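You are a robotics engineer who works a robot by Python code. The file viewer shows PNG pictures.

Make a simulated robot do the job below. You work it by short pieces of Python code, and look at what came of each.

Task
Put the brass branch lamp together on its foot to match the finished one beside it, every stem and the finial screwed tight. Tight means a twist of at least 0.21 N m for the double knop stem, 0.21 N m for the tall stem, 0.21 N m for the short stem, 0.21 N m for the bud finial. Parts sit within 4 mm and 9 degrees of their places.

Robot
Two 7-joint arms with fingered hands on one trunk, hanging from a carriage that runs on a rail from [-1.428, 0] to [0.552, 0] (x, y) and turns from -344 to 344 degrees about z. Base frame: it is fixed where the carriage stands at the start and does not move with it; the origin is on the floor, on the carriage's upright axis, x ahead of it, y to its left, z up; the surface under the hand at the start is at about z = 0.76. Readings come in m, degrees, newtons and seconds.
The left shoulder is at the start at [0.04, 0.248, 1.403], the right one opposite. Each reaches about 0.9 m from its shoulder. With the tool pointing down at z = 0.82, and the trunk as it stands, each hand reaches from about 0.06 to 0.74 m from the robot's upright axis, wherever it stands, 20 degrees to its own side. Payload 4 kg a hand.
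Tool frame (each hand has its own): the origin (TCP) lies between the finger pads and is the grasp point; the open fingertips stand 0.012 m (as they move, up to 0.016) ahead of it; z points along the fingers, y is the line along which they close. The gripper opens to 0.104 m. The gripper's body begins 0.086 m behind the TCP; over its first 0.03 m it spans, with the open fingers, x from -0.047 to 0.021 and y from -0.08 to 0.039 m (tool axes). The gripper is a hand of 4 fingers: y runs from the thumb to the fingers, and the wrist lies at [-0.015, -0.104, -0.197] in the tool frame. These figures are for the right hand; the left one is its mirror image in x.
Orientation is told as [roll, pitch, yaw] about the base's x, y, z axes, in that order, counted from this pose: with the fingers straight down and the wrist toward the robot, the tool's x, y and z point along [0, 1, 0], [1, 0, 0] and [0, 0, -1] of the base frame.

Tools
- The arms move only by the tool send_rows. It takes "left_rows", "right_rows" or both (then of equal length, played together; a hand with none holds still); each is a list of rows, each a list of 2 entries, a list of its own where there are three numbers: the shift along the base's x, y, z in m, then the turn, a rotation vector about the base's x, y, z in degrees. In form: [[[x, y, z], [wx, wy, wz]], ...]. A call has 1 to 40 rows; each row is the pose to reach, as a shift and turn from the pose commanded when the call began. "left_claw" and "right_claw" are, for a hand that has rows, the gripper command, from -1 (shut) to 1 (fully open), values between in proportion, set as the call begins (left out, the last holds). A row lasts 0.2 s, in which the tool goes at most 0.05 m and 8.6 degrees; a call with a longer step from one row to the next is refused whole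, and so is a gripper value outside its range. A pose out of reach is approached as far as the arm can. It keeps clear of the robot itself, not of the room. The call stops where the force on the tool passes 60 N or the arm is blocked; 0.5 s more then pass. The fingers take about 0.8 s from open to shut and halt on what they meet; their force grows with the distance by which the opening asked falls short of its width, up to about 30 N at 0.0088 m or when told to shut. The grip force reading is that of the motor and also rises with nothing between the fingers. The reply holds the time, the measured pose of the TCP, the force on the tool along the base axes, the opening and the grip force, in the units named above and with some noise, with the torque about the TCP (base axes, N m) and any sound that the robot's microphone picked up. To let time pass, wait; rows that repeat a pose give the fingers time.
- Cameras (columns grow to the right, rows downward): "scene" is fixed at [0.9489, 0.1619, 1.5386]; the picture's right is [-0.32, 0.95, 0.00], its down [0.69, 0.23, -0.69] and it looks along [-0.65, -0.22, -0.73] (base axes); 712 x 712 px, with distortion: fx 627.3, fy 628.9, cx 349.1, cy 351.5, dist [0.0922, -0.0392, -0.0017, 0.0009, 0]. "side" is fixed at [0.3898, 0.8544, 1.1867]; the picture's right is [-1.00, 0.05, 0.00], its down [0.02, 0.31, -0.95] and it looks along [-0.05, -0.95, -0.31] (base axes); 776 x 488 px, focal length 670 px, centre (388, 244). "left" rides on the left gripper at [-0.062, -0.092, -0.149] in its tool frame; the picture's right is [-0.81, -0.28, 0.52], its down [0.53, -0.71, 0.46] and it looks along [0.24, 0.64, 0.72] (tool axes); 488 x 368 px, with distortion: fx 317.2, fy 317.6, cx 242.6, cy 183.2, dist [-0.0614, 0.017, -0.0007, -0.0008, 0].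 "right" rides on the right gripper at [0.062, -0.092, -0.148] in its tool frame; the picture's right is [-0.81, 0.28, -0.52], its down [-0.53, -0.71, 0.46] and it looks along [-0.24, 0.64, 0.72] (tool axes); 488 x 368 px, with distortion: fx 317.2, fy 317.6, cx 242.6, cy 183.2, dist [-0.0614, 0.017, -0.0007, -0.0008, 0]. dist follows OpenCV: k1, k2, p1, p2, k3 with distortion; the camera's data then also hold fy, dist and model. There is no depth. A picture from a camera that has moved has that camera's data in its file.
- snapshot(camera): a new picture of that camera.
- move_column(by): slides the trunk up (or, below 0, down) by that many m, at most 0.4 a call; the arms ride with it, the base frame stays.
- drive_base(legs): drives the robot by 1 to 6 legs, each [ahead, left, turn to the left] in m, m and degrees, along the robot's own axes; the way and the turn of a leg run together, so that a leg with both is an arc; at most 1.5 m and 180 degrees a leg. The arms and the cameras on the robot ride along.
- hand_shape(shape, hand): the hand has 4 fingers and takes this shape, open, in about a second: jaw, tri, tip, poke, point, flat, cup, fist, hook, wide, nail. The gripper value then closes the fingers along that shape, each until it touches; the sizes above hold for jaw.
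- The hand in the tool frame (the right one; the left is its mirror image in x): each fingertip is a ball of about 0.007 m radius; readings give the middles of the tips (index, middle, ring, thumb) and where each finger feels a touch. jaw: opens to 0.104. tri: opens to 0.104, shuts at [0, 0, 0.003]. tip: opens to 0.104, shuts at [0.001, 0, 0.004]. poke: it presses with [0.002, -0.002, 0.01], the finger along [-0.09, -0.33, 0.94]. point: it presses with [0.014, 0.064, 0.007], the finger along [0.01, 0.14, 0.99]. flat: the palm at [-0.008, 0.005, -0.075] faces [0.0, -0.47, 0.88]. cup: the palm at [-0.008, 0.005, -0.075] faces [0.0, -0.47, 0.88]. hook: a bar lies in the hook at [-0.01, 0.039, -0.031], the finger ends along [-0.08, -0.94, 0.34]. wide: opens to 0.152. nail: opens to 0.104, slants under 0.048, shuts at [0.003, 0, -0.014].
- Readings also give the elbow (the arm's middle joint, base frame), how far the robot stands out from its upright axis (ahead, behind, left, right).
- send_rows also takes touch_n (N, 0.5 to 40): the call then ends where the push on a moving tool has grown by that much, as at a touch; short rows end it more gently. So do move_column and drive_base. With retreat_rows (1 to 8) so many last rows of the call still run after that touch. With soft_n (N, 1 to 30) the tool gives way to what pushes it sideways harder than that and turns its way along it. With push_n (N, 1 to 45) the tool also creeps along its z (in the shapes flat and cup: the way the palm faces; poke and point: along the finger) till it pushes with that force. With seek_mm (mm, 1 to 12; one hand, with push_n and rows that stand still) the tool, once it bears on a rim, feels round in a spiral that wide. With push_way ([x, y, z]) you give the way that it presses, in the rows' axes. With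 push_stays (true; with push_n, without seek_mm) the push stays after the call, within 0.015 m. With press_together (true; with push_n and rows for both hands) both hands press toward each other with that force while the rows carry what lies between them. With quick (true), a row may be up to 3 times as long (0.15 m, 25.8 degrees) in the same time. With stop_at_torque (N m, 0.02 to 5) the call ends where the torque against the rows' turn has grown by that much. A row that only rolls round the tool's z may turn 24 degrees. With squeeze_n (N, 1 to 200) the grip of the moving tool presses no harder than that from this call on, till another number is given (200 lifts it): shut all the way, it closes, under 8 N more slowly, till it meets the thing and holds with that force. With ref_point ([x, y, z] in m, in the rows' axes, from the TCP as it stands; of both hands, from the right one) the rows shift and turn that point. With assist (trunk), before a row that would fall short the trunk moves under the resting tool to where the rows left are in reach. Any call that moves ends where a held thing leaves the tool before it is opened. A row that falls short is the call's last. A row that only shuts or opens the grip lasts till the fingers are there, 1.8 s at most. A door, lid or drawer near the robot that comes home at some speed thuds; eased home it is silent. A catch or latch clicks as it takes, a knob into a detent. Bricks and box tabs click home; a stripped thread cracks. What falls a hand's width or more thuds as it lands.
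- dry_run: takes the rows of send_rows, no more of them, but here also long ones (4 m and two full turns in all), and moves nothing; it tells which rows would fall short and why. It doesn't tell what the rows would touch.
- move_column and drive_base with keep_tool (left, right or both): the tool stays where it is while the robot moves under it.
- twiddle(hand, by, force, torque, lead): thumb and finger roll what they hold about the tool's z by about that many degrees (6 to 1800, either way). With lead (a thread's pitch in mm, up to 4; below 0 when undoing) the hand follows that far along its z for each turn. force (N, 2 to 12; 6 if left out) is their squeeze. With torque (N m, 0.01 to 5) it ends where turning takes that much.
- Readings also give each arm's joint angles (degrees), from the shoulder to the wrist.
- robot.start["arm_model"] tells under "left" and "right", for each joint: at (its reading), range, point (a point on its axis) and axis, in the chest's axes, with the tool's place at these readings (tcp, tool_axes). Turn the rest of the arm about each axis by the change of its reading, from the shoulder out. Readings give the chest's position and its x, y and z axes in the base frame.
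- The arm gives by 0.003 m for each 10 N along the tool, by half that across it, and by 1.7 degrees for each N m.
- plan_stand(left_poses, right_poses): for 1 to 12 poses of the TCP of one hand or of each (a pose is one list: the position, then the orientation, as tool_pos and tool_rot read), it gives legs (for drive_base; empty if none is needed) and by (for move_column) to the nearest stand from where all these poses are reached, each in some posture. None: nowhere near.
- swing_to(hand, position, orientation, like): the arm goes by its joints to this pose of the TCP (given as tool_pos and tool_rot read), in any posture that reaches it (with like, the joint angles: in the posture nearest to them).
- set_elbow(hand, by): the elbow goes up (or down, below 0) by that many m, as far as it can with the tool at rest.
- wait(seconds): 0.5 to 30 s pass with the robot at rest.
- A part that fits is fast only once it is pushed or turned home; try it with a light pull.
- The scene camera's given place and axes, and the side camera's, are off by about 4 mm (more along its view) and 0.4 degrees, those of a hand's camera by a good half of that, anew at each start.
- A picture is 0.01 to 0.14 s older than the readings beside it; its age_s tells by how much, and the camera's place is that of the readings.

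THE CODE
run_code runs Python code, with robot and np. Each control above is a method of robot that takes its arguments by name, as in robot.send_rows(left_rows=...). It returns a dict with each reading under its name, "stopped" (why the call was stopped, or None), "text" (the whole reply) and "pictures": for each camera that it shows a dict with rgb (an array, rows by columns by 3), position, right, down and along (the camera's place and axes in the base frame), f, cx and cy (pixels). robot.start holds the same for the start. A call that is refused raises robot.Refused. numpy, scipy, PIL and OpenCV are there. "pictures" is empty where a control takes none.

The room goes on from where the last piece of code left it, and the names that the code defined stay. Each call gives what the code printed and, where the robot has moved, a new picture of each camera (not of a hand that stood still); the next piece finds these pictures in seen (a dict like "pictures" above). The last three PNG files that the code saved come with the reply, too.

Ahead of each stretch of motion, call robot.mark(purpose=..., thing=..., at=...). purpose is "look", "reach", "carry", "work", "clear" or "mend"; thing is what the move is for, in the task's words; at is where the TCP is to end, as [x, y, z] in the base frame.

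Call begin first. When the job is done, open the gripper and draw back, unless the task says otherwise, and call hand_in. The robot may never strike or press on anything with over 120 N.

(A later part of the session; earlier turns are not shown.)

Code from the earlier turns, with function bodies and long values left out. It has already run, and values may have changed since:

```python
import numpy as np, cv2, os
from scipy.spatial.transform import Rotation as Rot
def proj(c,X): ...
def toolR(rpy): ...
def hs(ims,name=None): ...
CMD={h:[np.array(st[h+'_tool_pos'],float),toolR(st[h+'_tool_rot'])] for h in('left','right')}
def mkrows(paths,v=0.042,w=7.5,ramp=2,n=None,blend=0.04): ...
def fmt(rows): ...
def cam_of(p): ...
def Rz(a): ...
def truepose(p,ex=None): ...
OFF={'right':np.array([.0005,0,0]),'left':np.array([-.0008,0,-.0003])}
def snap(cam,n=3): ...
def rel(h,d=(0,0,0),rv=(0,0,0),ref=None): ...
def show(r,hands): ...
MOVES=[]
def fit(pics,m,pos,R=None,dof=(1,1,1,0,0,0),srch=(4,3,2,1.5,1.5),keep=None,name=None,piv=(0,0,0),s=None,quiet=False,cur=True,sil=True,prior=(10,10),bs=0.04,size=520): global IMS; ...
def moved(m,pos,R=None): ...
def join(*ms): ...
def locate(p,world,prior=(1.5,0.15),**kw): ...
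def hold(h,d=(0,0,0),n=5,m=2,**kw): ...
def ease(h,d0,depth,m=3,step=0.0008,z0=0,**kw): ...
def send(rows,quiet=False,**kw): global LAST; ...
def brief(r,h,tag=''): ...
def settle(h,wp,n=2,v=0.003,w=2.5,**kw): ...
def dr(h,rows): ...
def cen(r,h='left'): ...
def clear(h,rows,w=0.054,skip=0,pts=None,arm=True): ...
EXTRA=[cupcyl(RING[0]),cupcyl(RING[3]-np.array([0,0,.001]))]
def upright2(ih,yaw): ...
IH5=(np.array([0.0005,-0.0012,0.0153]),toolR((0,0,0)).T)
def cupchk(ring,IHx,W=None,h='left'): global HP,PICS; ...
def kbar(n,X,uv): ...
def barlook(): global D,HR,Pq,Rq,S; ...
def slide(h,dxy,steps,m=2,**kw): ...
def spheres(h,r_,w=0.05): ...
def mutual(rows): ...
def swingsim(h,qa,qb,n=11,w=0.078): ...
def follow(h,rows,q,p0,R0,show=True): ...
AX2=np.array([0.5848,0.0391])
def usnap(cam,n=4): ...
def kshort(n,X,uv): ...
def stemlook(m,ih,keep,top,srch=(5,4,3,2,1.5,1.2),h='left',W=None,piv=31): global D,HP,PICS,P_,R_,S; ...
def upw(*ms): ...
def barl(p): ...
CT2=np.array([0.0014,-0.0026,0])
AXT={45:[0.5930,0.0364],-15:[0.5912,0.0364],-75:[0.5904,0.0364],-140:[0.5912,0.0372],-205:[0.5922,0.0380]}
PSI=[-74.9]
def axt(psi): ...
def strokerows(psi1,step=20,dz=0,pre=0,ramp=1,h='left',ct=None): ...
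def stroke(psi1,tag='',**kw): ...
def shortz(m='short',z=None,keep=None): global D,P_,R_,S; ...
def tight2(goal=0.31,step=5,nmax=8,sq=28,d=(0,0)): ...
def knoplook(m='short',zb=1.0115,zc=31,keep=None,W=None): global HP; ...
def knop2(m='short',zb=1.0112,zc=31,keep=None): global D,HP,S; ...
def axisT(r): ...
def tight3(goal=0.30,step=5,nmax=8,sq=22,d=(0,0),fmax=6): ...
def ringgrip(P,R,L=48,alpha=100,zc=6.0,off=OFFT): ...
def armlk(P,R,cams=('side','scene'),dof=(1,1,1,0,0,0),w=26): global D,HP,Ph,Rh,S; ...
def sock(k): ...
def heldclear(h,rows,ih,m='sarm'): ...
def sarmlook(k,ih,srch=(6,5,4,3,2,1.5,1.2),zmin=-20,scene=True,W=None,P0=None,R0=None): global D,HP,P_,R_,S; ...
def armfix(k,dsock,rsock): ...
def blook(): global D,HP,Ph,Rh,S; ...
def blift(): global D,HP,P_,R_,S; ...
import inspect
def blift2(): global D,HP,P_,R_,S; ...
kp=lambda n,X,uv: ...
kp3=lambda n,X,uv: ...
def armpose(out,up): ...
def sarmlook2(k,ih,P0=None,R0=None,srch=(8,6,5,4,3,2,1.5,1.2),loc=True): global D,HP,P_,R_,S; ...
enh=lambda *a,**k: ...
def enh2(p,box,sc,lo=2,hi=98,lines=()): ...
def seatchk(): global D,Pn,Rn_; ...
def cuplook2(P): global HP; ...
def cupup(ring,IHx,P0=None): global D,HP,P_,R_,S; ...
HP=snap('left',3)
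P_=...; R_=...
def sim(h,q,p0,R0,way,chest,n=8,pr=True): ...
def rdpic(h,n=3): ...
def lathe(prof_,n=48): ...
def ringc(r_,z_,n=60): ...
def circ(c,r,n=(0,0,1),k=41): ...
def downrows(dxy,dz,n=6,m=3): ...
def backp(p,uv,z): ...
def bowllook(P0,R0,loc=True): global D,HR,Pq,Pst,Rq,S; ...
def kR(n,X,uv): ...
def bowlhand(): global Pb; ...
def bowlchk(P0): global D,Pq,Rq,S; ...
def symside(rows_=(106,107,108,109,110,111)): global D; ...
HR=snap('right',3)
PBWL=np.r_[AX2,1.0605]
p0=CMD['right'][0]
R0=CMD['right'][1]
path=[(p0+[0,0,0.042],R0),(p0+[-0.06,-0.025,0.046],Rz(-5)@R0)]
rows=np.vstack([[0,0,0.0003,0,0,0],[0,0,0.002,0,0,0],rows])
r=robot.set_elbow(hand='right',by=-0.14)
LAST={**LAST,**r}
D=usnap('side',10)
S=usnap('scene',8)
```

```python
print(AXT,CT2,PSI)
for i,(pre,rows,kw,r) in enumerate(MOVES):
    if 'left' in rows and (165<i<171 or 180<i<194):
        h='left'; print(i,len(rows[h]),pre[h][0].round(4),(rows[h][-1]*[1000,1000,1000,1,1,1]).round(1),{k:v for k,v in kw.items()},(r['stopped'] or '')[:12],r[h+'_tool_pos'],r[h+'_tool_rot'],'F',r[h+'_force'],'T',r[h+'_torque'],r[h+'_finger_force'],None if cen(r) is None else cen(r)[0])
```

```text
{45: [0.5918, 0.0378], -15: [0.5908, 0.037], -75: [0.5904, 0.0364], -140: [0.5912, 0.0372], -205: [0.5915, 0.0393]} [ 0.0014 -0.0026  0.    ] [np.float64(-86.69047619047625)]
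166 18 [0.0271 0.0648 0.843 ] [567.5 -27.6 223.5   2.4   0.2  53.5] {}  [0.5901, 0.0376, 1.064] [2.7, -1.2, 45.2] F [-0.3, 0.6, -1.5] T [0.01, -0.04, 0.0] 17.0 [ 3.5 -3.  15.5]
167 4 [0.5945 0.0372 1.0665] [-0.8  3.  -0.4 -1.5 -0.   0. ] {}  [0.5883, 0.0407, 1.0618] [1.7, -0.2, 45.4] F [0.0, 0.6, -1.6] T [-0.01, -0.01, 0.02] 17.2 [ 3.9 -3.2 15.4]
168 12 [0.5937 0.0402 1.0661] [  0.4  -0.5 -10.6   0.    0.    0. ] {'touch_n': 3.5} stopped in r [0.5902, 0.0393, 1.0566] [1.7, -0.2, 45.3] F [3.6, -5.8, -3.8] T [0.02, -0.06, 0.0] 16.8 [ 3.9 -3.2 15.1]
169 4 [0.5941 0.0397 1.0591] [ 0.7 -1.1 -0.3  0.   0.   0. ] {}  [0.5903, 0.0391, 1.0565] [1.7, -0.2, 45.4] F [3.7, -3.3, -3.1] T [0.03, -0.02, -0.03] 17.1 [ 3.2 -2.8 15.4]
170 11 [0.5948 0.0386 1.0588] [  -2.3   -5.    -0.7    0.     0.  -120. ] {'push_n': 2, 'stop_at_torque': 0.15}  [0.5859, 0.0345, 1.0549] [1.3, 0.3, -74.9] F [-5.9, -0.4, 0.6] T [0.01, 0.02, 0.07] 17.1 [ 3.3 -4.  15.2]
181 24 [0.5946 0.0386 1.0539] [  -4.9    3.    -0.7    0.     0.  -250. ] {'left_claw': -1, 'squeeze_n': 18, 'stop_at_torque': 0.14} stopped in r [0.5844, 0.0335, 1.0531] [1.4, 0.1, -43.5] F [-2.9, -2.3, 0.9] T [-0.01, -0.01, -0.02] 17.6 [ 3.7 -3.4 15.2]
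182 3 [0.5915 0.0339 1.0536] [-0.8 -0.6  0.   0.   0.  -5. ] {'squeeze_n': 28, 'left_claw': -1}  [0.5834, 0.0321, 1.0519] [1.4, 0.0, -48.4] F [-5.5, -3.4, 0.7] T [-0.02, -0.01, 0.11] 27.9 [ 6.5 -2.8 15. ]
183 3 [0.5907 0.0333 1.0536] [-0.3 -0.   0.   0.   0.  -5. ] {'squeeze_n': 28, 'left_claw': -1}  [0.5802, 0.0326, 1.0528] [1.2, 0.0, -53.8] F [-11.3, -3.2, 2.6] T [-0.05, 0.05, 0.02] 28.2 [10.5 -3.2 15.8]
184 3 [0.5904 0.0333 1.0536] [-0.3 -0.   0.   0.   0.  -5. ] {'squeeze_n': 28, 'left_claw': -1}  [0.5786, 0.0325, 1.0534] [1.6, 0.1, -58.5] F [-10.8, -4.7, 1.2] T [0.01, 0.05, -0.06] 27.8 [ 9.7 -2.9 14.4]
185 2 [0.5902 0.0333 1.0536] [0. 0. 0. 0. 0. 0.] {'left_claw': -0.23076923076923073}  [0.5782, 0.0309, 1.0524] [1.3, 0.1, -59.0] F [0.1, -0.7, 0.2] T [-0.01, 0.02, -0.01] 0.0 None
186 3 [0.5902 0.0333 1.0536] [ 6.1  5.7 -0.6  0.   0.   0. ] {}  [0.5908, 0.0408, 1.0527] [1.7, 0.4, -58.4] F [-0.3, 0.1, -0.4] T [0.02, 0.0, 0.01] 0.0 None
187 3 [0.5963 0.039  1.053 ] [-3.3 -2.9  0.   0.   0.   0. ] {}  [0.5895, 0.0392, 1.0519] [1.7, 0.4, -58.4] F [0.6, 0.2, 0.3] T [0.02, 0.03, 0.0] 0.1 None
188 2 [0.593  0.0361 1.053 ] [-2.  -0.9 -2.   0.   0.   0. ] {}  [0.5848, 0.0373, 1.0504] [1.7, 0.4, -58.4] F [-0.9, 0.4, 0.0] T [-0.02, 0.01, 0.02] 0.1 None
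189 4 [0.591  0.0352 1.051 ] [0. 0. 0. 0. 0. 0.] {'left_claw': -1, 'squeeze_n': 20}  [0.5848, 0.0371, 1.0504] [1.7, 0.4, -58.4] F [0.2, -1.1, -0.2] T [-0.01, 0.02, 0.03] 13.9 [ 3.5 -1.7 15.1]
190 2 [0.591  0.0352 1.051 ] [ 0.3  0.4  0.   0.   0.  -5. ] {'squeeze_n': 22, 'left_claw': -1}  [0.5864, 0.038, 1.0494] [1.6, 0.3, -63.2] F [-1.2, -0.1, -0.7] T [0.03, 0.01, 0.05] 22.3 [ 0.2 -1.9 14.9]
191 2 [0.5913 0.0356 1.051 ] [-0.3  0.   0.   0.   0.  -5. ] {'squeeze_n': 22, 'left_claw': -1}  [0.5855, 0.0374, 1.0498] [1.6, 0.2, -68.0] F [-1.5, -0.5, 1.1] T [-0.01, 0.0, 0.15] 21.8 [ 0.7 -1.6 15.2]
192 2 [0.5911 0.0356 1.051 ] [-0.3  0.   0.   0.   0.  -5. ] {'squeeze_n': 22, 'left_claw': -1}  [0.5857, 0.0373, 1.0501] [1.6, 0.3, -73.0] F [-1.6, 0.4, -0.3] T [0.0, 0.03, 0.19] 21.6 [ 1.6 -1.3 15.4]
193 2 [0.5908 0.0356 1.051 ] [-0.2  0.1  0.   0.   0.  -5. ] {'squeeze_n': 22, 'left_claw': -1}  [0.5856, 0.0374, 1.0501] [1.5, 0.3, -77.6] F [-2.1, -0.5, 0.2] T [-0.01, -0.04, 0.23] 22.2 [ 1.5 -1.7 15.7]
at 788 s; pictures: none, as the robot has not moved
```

```python
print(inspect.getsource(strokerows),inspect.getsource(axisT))
IHF=(np.array([-0.0008,-0.0007,0.0399]),IH5[1].copy())
OFF['left']=np.array([-0.0048,0.0008,-0.005])
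top=np.r_[AX2+[0.0003,0],1.0845]
Rh_=toolR((-0.5,0.3,38)); hov=(top+[0,0,0.006]-toolR((0,0,38))@IHF[0]-OFF['left'],Rh_)
p0=CMD['left'][0]
pathL=[(p0+[0.05,0.0,0.05],toolR((0,0,-92))),(hov[0]+[-0.11,0.02,0.02],toolR((0,0,22))),(hov[0]+[-0.015,0.003,0.012],Rh_),hov]
rl=mkrows({'left':pathL},0.042,7.8,ramp=3,blend=0.06)['left']
pathR=[(np.array([0.42,-0.12,1.12]),toolR((0,0,-5))),(np.array([0.27,-0.25,1.0]),toolR((0,0,-35)))]
rr_=mkrows({'right':pathR},0.042,7.5,ramp=2,blend=0.08)['right']; print(len(rl),len(rr_))
rr_=np.vstack([rr_]+[rr_[-1:]]*(len(rl)-len(rr_)))
t=robot.dry_run(left_rows=fmt(rl),right_rows=fmt(rr_))['text']; print(t[:200])
o=clear('left',rl,w=0.03); heldclear('left',rl,IHF,'fin'); o=clear('right',rr_,w=0.08); mutual({'left':rl,'right':rr_})
q,E=follow('left',rl[1::3],np.array(LAST['left_joint angles']),*CMD['left'])
q,E=follow('right',rr_[1:13:2],np.array(LAST['right_joint angles']),*CMD['right'])
```

```text
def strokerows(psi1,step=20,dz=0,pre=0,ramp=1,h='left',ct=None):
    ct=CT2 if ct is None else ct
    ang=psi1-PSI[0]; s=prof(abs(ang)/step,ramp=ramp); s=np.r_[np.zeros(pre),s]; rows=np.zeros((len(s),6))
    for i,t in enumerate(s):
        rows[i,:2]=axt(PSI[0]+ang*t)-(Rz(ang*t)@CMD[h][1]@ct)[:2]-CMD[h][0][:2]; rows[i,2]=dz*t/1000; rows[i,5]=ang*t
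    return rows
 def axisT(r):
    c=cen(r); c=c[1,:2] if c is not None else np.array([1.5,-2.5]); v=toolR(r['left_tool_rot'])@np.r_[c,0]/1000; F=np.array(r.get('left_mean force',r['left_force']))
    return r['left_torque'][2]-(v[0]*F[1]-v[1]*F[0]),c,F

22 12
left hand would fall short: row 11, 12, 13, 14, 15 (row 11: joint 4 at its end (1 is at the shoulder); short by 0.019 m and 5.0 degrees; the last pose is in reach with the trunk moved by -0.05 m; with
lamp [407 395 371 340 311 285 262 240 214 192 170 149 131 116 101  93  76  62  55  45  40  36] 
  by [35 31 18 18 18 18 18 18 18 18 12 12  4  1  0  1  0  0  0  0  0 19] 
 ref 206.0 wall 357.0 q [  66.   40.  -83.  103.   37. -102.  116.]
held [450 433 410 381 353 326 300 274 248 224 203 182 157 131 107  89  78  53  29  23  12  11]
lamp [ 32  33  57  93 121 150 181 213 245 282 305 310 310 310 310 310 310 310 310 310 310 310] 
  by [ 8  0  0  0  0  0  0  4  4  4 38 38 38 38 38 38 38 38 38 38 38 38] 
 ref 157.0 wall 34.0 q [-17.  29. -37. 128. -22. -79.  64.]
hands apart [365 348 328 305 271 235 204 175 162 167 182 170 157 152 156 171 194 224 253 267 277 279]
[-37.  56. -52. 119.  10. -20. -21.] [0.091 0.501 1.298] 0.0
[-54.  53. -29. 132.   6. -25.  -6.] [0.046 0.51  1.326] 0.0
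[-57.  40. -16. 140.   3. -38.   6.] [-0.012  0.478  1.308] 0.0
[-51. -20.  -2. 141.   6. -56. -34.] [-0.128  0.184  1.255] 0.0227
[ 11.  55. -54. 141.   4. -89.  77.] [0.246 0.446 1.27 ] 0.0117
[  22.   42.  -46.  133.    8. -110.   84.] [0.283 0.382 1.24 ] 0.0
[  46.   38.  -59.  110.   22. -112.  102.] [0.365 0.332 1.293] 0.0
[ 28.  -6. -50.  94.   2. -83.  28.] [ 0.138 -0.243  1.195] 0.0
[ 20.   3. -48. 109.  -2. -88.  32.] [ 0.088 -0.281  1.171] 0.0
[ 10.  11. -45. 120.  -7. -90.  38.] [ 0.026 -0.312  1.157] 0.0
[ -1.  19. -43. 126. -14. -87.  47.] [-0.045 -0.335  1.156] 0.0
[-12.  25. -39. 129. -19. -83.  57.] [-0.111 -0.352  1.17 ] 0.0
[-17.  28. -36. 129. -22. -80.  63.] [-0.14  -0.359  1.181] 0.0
at 788 s; pictures: scene, side
```

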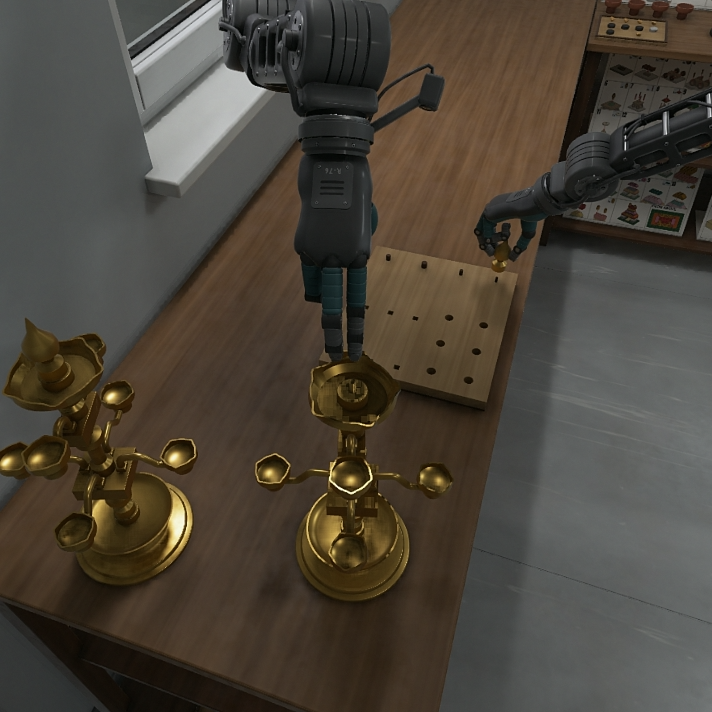

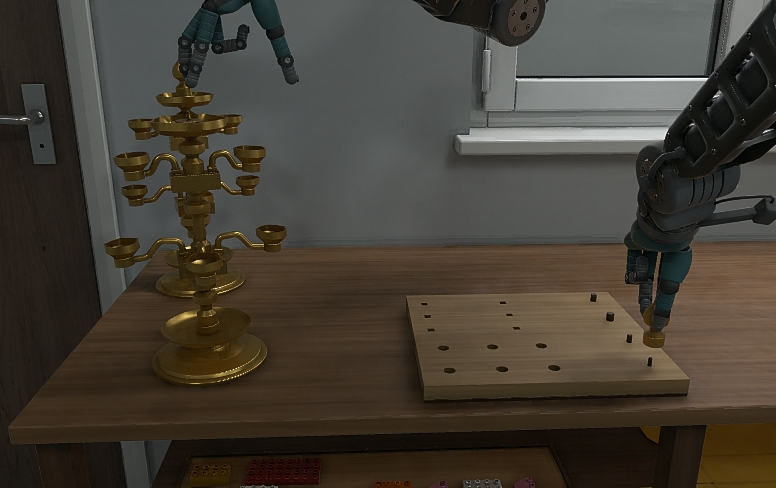

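```python
pathL=[(p0+[0.06,-0.008,0.025],toolR((0,0,-92))),(np.array([0.345,0.055,0.985]),toolR((0,0,-32))),(hov[0]+[-0.115,0.012,0.018],toolR((0,0,12))),(hov[0]+[-0.015,0.002,0.012],Rh_),hov]
rl=mkrows({'left':pathL},0.042,7.8,ramp=3,blend=0.06)['left']
pathR=[(np.array([0.42,-0.12,1.12]),toolR((0,0,-8))),(np.array([0.27,-0.235,0.98]),toolR((0,0,-42)))]
rr_=mkrows({'right':pathR},0.042,7.5,ramp=2,blend=0.08)['right']; print(len(rl),len(rr_))
rr_=np.vstack([rr_]+[rr_[-1:]]*(len(rl)-len(rr_)))
t=robot.dry_run(left_rows=fmt(rl),right_rows=fmt(rr_))['text']; print(t[:200])
o=clear('left',rl,w=0.03); heldclear('left',rl,IHF,'fin'); o=clear('right',rr_,w=0.08); mutual({'left':rl,'right':rr_})
q,E=follow('left',np.vstack([rl[1::2],rl[-1:]]),np.array(LAST['left_joint angles']),*CMD['left'])
q,E=follow('right',rr_[1:14:3],np.array(LAST['right_joint angles']),*CMD['right'])
```

```text
22 12
every row is in reach
left fingertips at the last pose, as now bent (base frame): [[0.603, 0.044, 1.128], [0.591, 0.058, 1.128], [0.566, 0.058, 1.199], [0.568, 0.028, 1.129]]
right fingertips at the l
lamp [405 389 362 323 287 252 220 190 164 138 111  88  75  71  68  69  60  55  52  43  40  36] 
  by [35 31 18 18 18 18 18 18 18 18 18 12 12  1  0  0  0  0  0  0  0 19] 
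 ref 206.0 wall 357.0 q [ 16. -12.  -8. 103. -43. -98.  50.]
held [449 430 403 368 333 299 266 233 200 169 141 120 108  88  70  65  58  39  27  21  12  11]
lamp [ 32  33  58  94 122 151 180 210 242 273 280 284 284 284 284 284 284 284 284 284 284 284] 
  by [ 8  0  0  0  0  0  0  4  4 38 38 38 38 38 38 38 38 38 38 38 38 38] 
 ref 157.0 wall 56.0 q [-16.  24. -40. 123. -28. -82.  71.]
hands apart [365 348 327 303 271 237 200 164 143 142 129 119 116 125 145 172 200 228 250 262 271 274]
[-34.  55. -54. 117.  12. -20. -22.] [0.094 0.496 1.29 ] 0.0
[-41.  54. -41. 122.  11. -23. -13.] [0.076 0.498 1.297] 0.0
[-44.  47. -30. 127.   9. -29.  -3.] [0.047 0.486 1.287] 0.0
[-43.  38. -23. 130.   6. -39.   5.] [0.021 0.456 1.259] 0.0
[-37.  27. -19. 131.   1. -50.  12.] [0.009 0.405 1.219] 0.0
[-30.  17. -18. 133.  -6. -64.  19.] [0.015 0.347 1.185] 0.0
[-21.   8. -17. 135. -15. -80.  25.] [0.041 0.285 1.158] 0.0
[ -8.  -0. -16. 133. -25. -94.  30.] [0.094 0.219 1.145] 0.0
[   4.   -6.  -14.  124.  -34. -101.   37.] [0.151 0.17  1.151] 0.0
[  14.   -9.  -11.  110.  -39. -103.   47.] [0.196 0.138 1.167] 0.0
[  18.  -10.   -9.  102.  -40. -101.   52.] [0.216 0.13  1.176] 0.0
[  18.  -10.   -9.  102.  -40. -101.   52.] [0.216 0.13  1.176] 0.0
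[ 27.  -6. -50.  94.   1. -83.  29.] [ 0.138 -0.242  1.195] 0.0
[ 15.   6. -47. 115.  -7. -91.  37.] [ 0.057 -0.291  1.161] 0.0
[ -1.  17. -44. 124. -18. -89.  51.] [-0.044 -0.321  1.152] 0.0
[-15.  23. -40. 124. -27. -83.  68.] [-0.124 -0.335  1.168] 0.0
[-16.  24. -39. 124. -28. -83.  70.] [-0.132 -0.336  1.171] 0.0
at 788 s; pictures: scene, side
```

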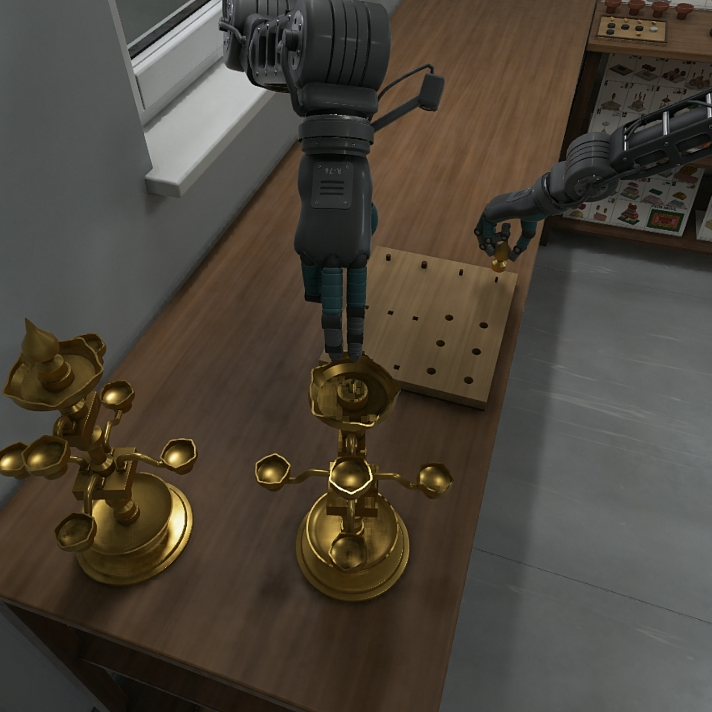

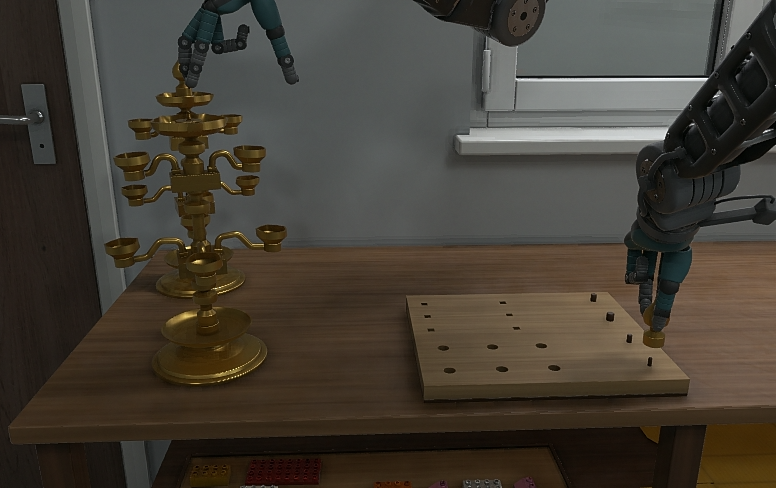

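```python
robot.mark(purpose='carry',thing='bud finial onto the short stem',at=[0.585,0.039,1.130])
r=send({'left':rl,'right':rr_}); print(cen(r))
def finlook(P0=None,R0=None):
    global HP,D,S,P_,R_
    D=usnap('side',12); S=usnap('scene',8); HP=rdpic('left')
    tp,tR=truepose(HP)
    if P0 is None: P0=tp+tR@IHF[0]+[0,0,-.002]; R0=tR@IHF[1]
    print('by reading',((tp+tR@IHF[0]-top)*1000).round(1))
    hs([enh2(D,(160,55,220,135),8),enh(S,top+[0,0,.015],40,8),enh2(HP,(200,200,340,340),4.5)],'b.png')
    P_,R_=fit([D,S],'fin',P0,R0,dof=(1,1,1,1,1,0),piv=(0,0,20),srch=(4,3,2,1.5,1.2),prior=(2,1.5),size=480,keep=lambda n,X,uv:(X[:,2]<24) if n=='scene' else (X[:,2]<24)|(X[:,2]>50))
    print('bottom - stud top',((P_-top)*1000).round(2),'lean',np.degrees(R_[:2,2]).round(1)); hs(IMS,'a.png')
finlook()
```

```text
t 793.3 stopped: None
  left pos [0.5837, 0.0401, 1.1326] rot [0.2, 0.2, 38.6] d(mm) [-6.3  0.7 -2.8] F [1.1, 1.1, -1.5] T [0.03, -0.02, 0.03] w 0.0186 ff 14.1
    q [19.7, 2.2, -18.7, 103.0, -28.5, -107.8, 61.8] elbow [0.2432, 0.1869, 1.178] tips [[-0.0093, 0.0153, 0.0036], [0.0095, 0.0149, 0.0036], [0.0247, -0.0048, -0.066], [0.0013, -0.0222, 0.0024]]
  right pos [0.2703, -0.2395, 0.978] rot [1.0, -0.3, -41.4] d(mm) [ 0.3 -4.5 -2. ] F [-0.2, 0.2, -0.1] T [0.0, 0.02, 0.03] w 0.0992 ff 0.1
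    q [-11.8, 30.2, -44.2, 123.6, -23.8, -83.1, 76.6] elbow [-0.1165, -0.3763, 1.1824] tips [[0.0089, 0.0599, 0.003], [-0.0092, 0.0588, 0.0047], [-0.0248, -0.0068, -0.0558], [0.0, -0.059, 0.0017]]
  | left_touch: [[-0.0075, 0.0126, 0.0024], [0.0067, 0.0104, 0.0043], -, [-0.0002, -0.0174, 0.004]]
[[-2.5 -2.1 15.5]
 [-0.3 -2.4 19.9]]
by reading [-1.6 -0.   8.2]
fit pos [0.5828 0.0377 1.0904] rpy [ 0.2  1.4 38.6] n [57, 51] bias [0.15 0.26] med 0.27 sd [0.17 0.23 0.22 0.76 0.48]
bottom - stud top [-2.32 -1.39  5.89] lean [1.2 0.7]
at 793 s; pictures: scene, right, left, side, b.png, a.png
```

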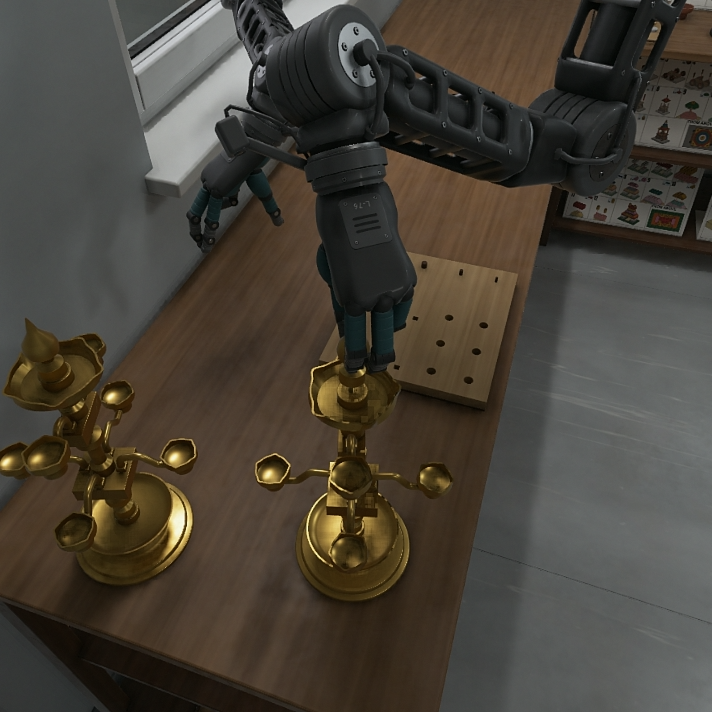

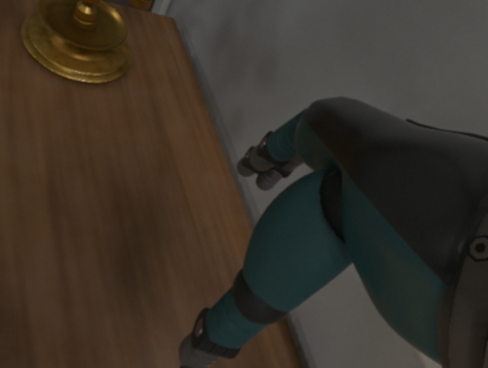

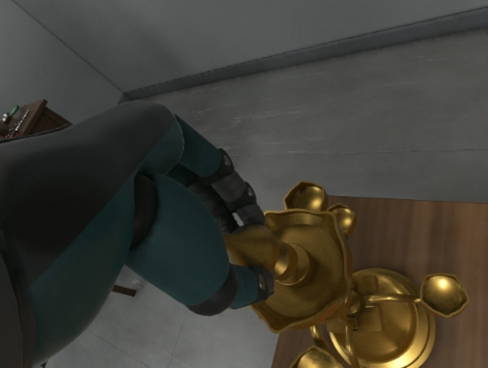

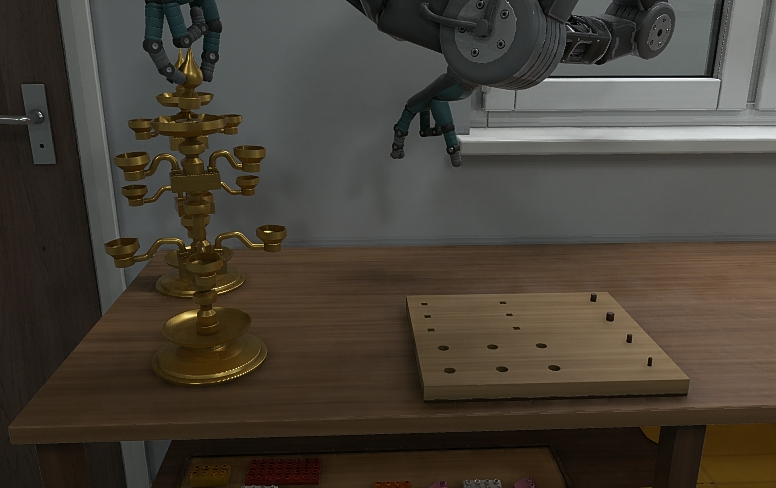

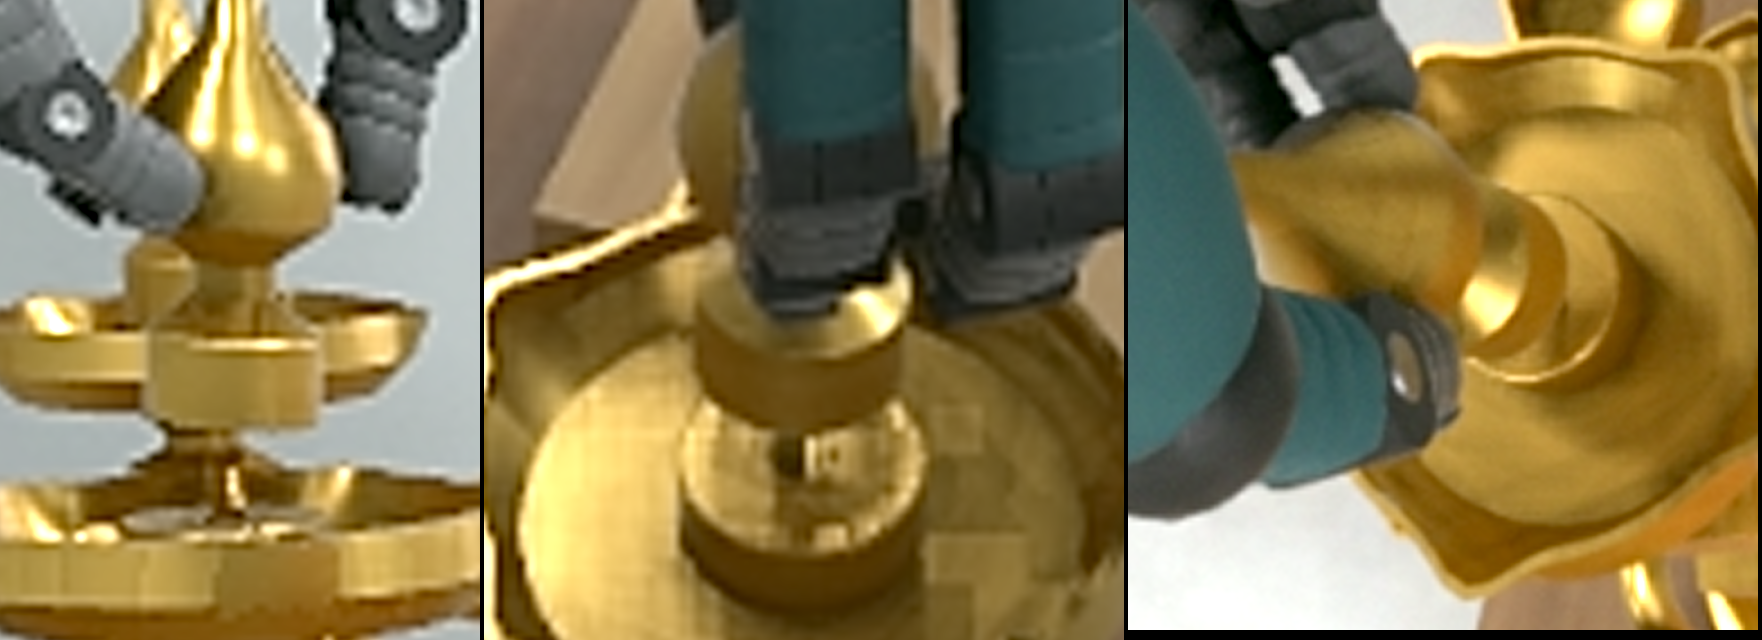

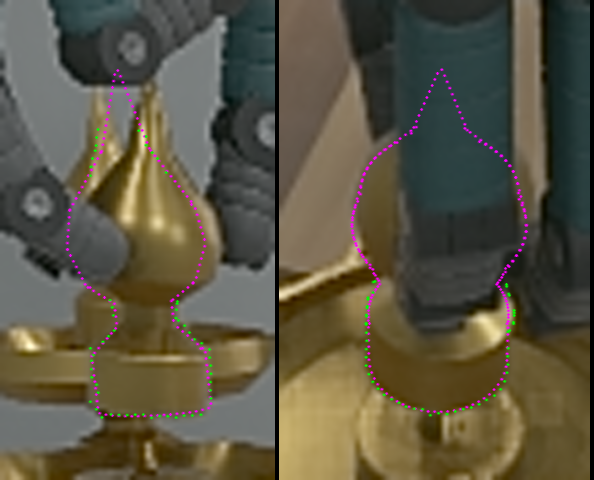

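```python
def leanR(lx,ly): return Rot.from_rotvec(np.radians([-ly,lx,0])).as_matrix()
kf=lambda n,X,uv:((X[:,2]<24)|((uv[:,0]<346)&(X[:,2]<45))) if n=='scene' else (((X[:,2]<24)|(uv[:,0]>192)|(X[:,2]>50)&(X[:,2]<66)) if n=='side' else ((uv[:,0]>236)&(uv[:,1]>226)&((uv[:,1]<266)|(uv[:,0]>276))))
P_,R_=fit([D,S],'fin',np.array([0.5835,0.0377,1.0904]),leanR(-5,1),dof=(1,1,1,1,1,0),piv=(0,0,20),srch=(3,2,1.5,1.2),prior=(2,3),size=520,keep=kf); A=IMS[:]
print('bottom - stud top',((P_-top)*1000).round(2),'lean',np.degrees(R_[:2,2]).round(1))
locate(HP,join(upw(),moved('boss2',PBWL-[0,0,.0025])),prior=(3,0.3),srch=(6,4,3,2,1.5),size=400,keep=lambda n,X,uv:(uv[:,0]>352)|((uv[:,0]>299)&(uv[:,0]<316)&(uv[:,1]>238)&(uv[:,1]<290))); B=IMS[:1]
Ph,Rh=fit([HP],'fin',P_,R_,dof=(1,1,1,1,1,0),piv=(0,0,20),srch=(5,4,3,2,1.5,1.2),prior=(1.5,3),size=400,keep=kf); 
print('hand: bottom - stud top',((Ph-top)*1000).round(2),'lean',np.degrees(Rh[:2,2]).round(1))
hs(A+IMS+B,'a.png')
```

```text
fit pos [0.5835 0.0378 1.0904] rpy [ 0.1 -4.6 -0. ] n [84, 80] bias [0.08 0.32] med 0.22 sd [0.14 0.12 0.15 0.36 0.32]
bottom - stud top [-1.62 -1.33  5.88] lean [-4.6 -0.1]
hand true-cmd mm [-10.9  -1.8   1.5] true-read [-4.6 -2.5  4.3] rot [-0.55 -0.44  0.75]
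fit pos [0.5828 0.0374 1.0906] rpy [-1.7 -3.7  0.1] n [72] bias [0.05] med 0.25 sd [0.2  0.43 0.75 0.74 0.52]
hand: bottom - stud top [-2.26 -1.68  6.1 ] lean [-3.7  1.6]
at 793 s; pictures: a.png
```

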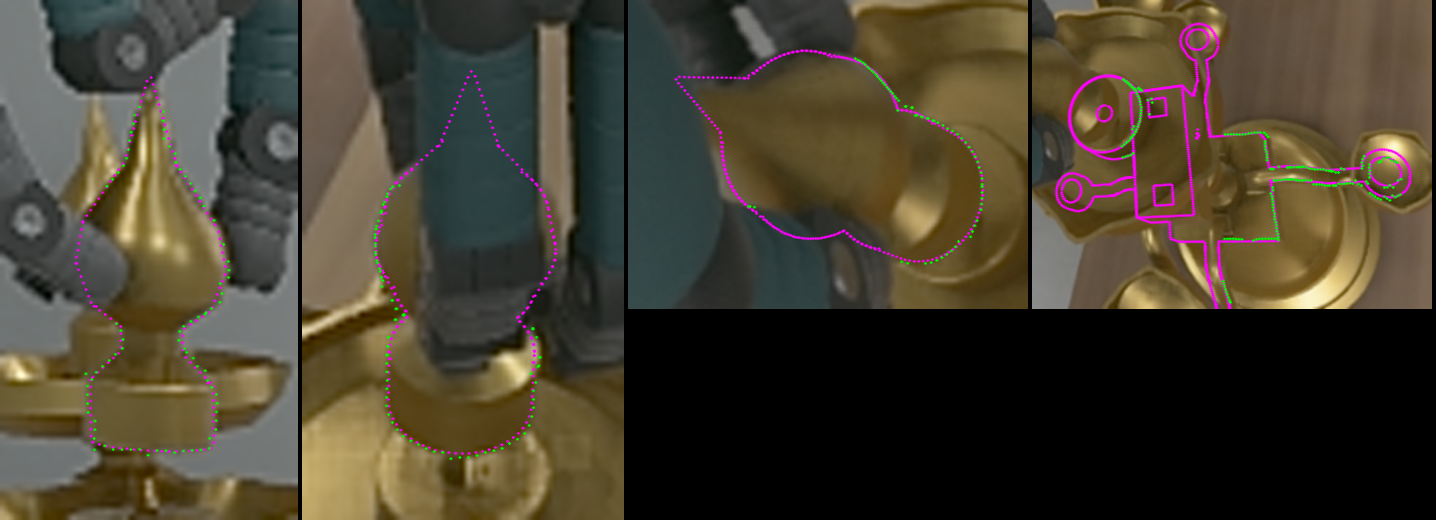

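```python
piv=CMD['left'][0]+(P_-(np.array(LAST['left_tool_pos'])+[0,-0.0005,-0.002]))
wp=rel('left',(1.3,1.2,-1.5),(0,4.3,0),ref=piv)
r=settle('left',wp,n=1,quiet=True); brief(r,'left'); print(r['left_tool_rot'],r['left_joint angles'],cen(r))
def finlook2(P0,R0,prior=(2,3)):
    global D,S,P_,R_
    D=usnap('side',12); S=usnap('scene',8)
    P_,R_=fit([D,S],'fin',P0,R0,dof=(1,1,1,1,1,0),piv=(0,0,20),srch=(3,2,1.5,1.2),prior=prior,size=520,keep=kf); A=IMS[:]
    print('bottom - stud top',((P_-top)*1000).round(2),'lean',np.degrees(R_[:2,2]).round(1))
    ln=lambda p:[proj(cam_of(p),np.array([np.r_[top[:2],1.07],np.r_[top[:2],1.17]]))]
    hs(A+[enh2(D,(165,45,215,130),6.1,lines=ln(D)),enh(S,top+[0,0,.008],26,10,ln(S))],'a.png')
finlook2(top+[0,0,.0044],np.eye(3))
```

```text
t 794.3 pos [0.5898, 0.0428, 1.1307] yaw 38.6 F [0.1, -1.2, -2.7] T [0.04, 0.01, 0.0] w 0.0186 ff 14.6  []
[2.8, 3.5, 38.6] [22.5, 1.4, -16.8, 99.4, -26.5, -109.8, 59.3] [[-1.7 -1.9 15.1]
 [-0.3 -2.4 19.9]]
fit pos [0.5873 0.0395 1.0891] rpy [ 0.4 -1.5 -0. ] n [74, 75] bias [0.05 0.25] med 0.2 sd [0.14 0.12 0.18 0.38 0.34]
bottom - stud top [2.19 0.39 4.6 ] lean [-1.5 -0.4]
at 794 s; pictures: scene, left, side, a.png
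```

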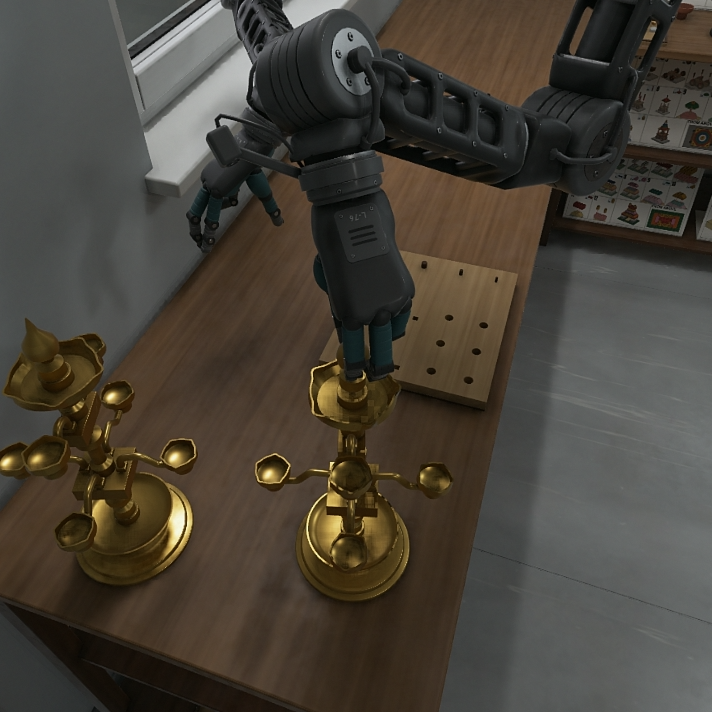

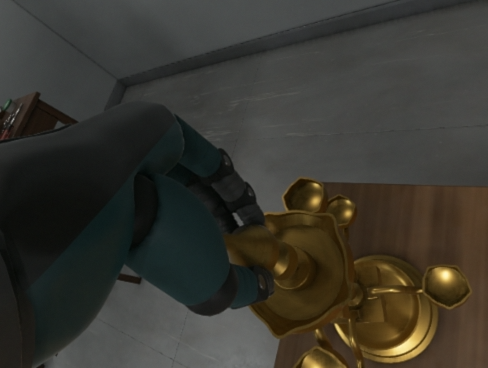

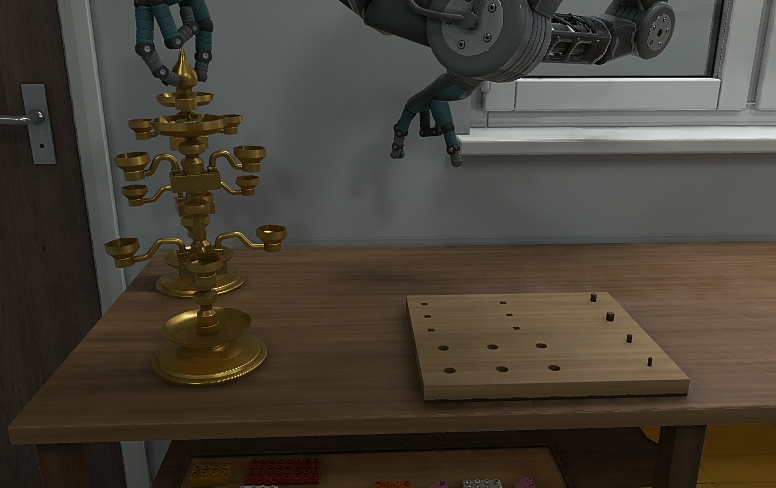

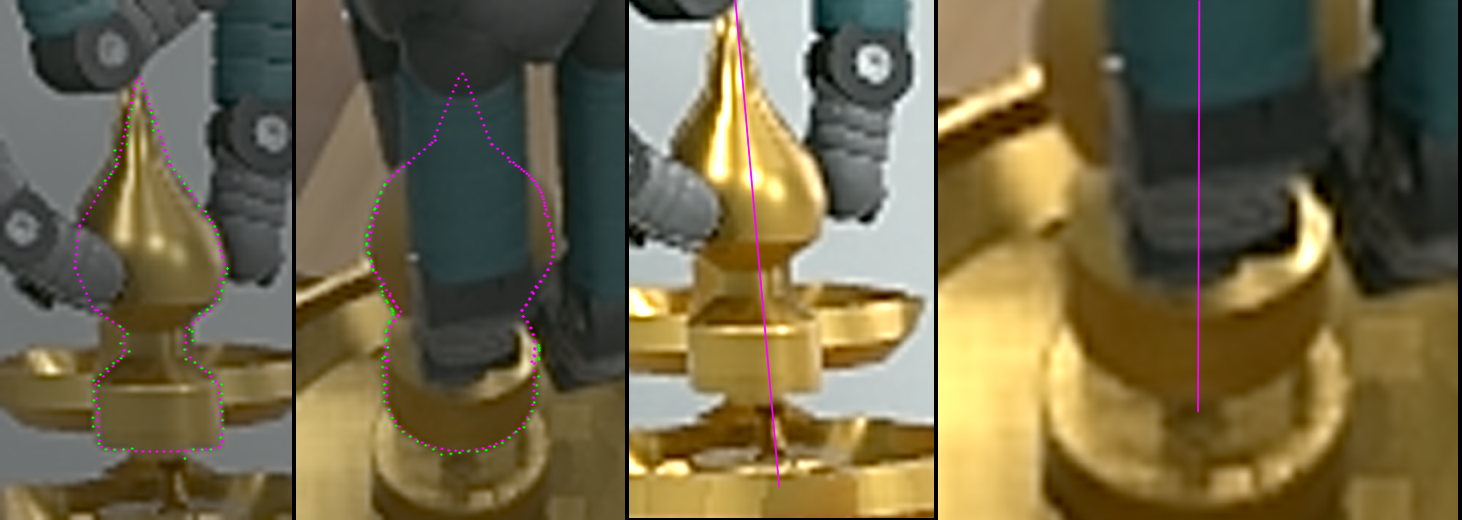

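```python
r=hold('left',(-1.3,-0.2,-1.8),n=1,m=2,quiet=True); brief(r,'left')
finlook2(P_+[-.0018,-.0003,-.002],R_)
```

```text
t 795.0 pos [0.5868, 0.0422, 1.1294] yaw 38.6 F [0.7, 0.3, -1.8] T [0.03, -0.02, -0.02] w 0.0186 ff 14.2  []
fit pos [0.5859 0.0394 1.0862] rpy [ 0.5 -1.  -0. ] n [83, 74] bias [0.13 0.12] med 0.23 sd [0.14 0.13 0.17 0.37 0.3 ]
bottom - stud top [0.76 0.3  1.68] lean [-1.  -0.5]
at 795 s; pictures: scene, side, a.png
```

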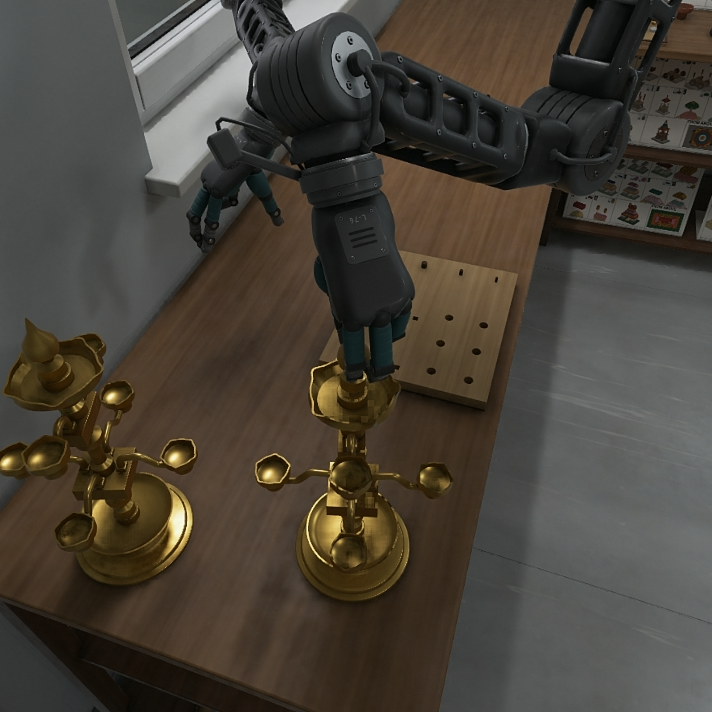

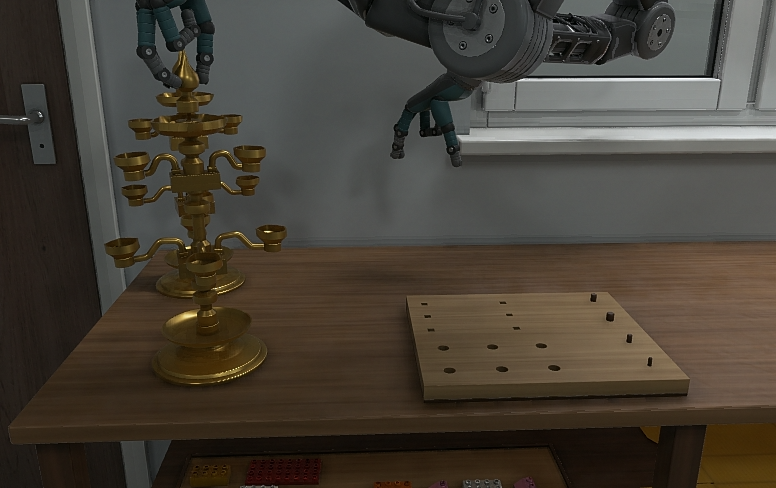

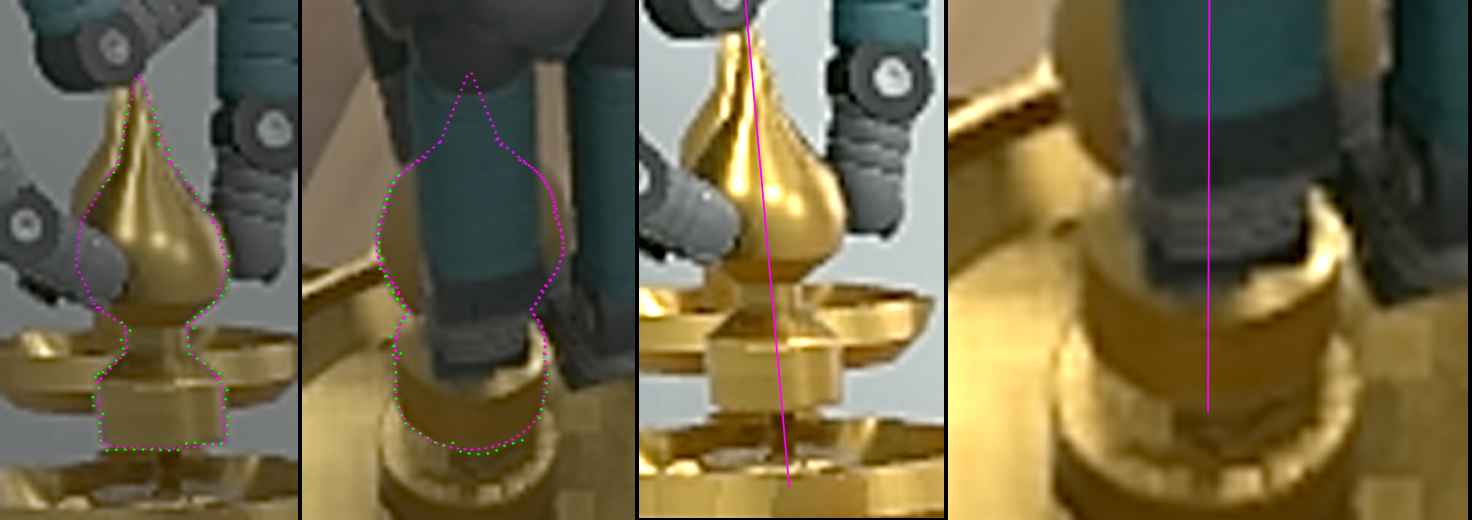

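```python
r=ease('left',(-0.4,-0.2),9.0,m=1,step=0.001,touch_n=3.5); print(cen(r))
z=P_[2]+(r['left_tool_pos'][2]-1.1294)
finlook2(np.r_[top[:2],z],R_)
```

```text
t 797.8 stopped: stopped in row 10 (left hand): the force on the tool changed by as much as was asked; the commanded pose now lies on the row's line, as far along as the tool got
  left pos [0.5875, 0.0425, 1.1222] rot [2.8, 3.5, 38.6] d(mm) [-5.1  2.3 -2.7] F [1.5, -1.6, -2.2] T [-0.01, 0.04, -0.02] w 0.0185 ff 13.6
    q [21.6, 1.4, -16.8, 99.0, -26.6, -108.6, 60.0] elbow [0.2533, 0.1776, 1.1805] tips [[-0.0093, 0.0153, 0.0036], [0.0095, 0.0149, 0.0036], [0.0247, -0.0048, -0.066], [0.0013, -0.0222, 0.0024]]
  | left_touch: [[-0.0071, 0.0121, 0.0039], [0.0073, 0.0101, 0.0037], -, [0.0007, -0.0171, 0.0042]]
[[-1.7 -2.1 15.2]
 [-0.3 -2.4 19.9]]
fit pos [0.5859 0.0393 1.0788] rpy [ 2.  -1.6 -0. ] n [74, 76] bias [0.03 0.07] med 0.22 sd [0.13 0.12 0.2  0.41 0.35]
bottom - stud top [ 0.84  0.24 -5.7 ] lean [-1.6 -2. ]
at 798 s; pictures: scene, left, side, a.png
```

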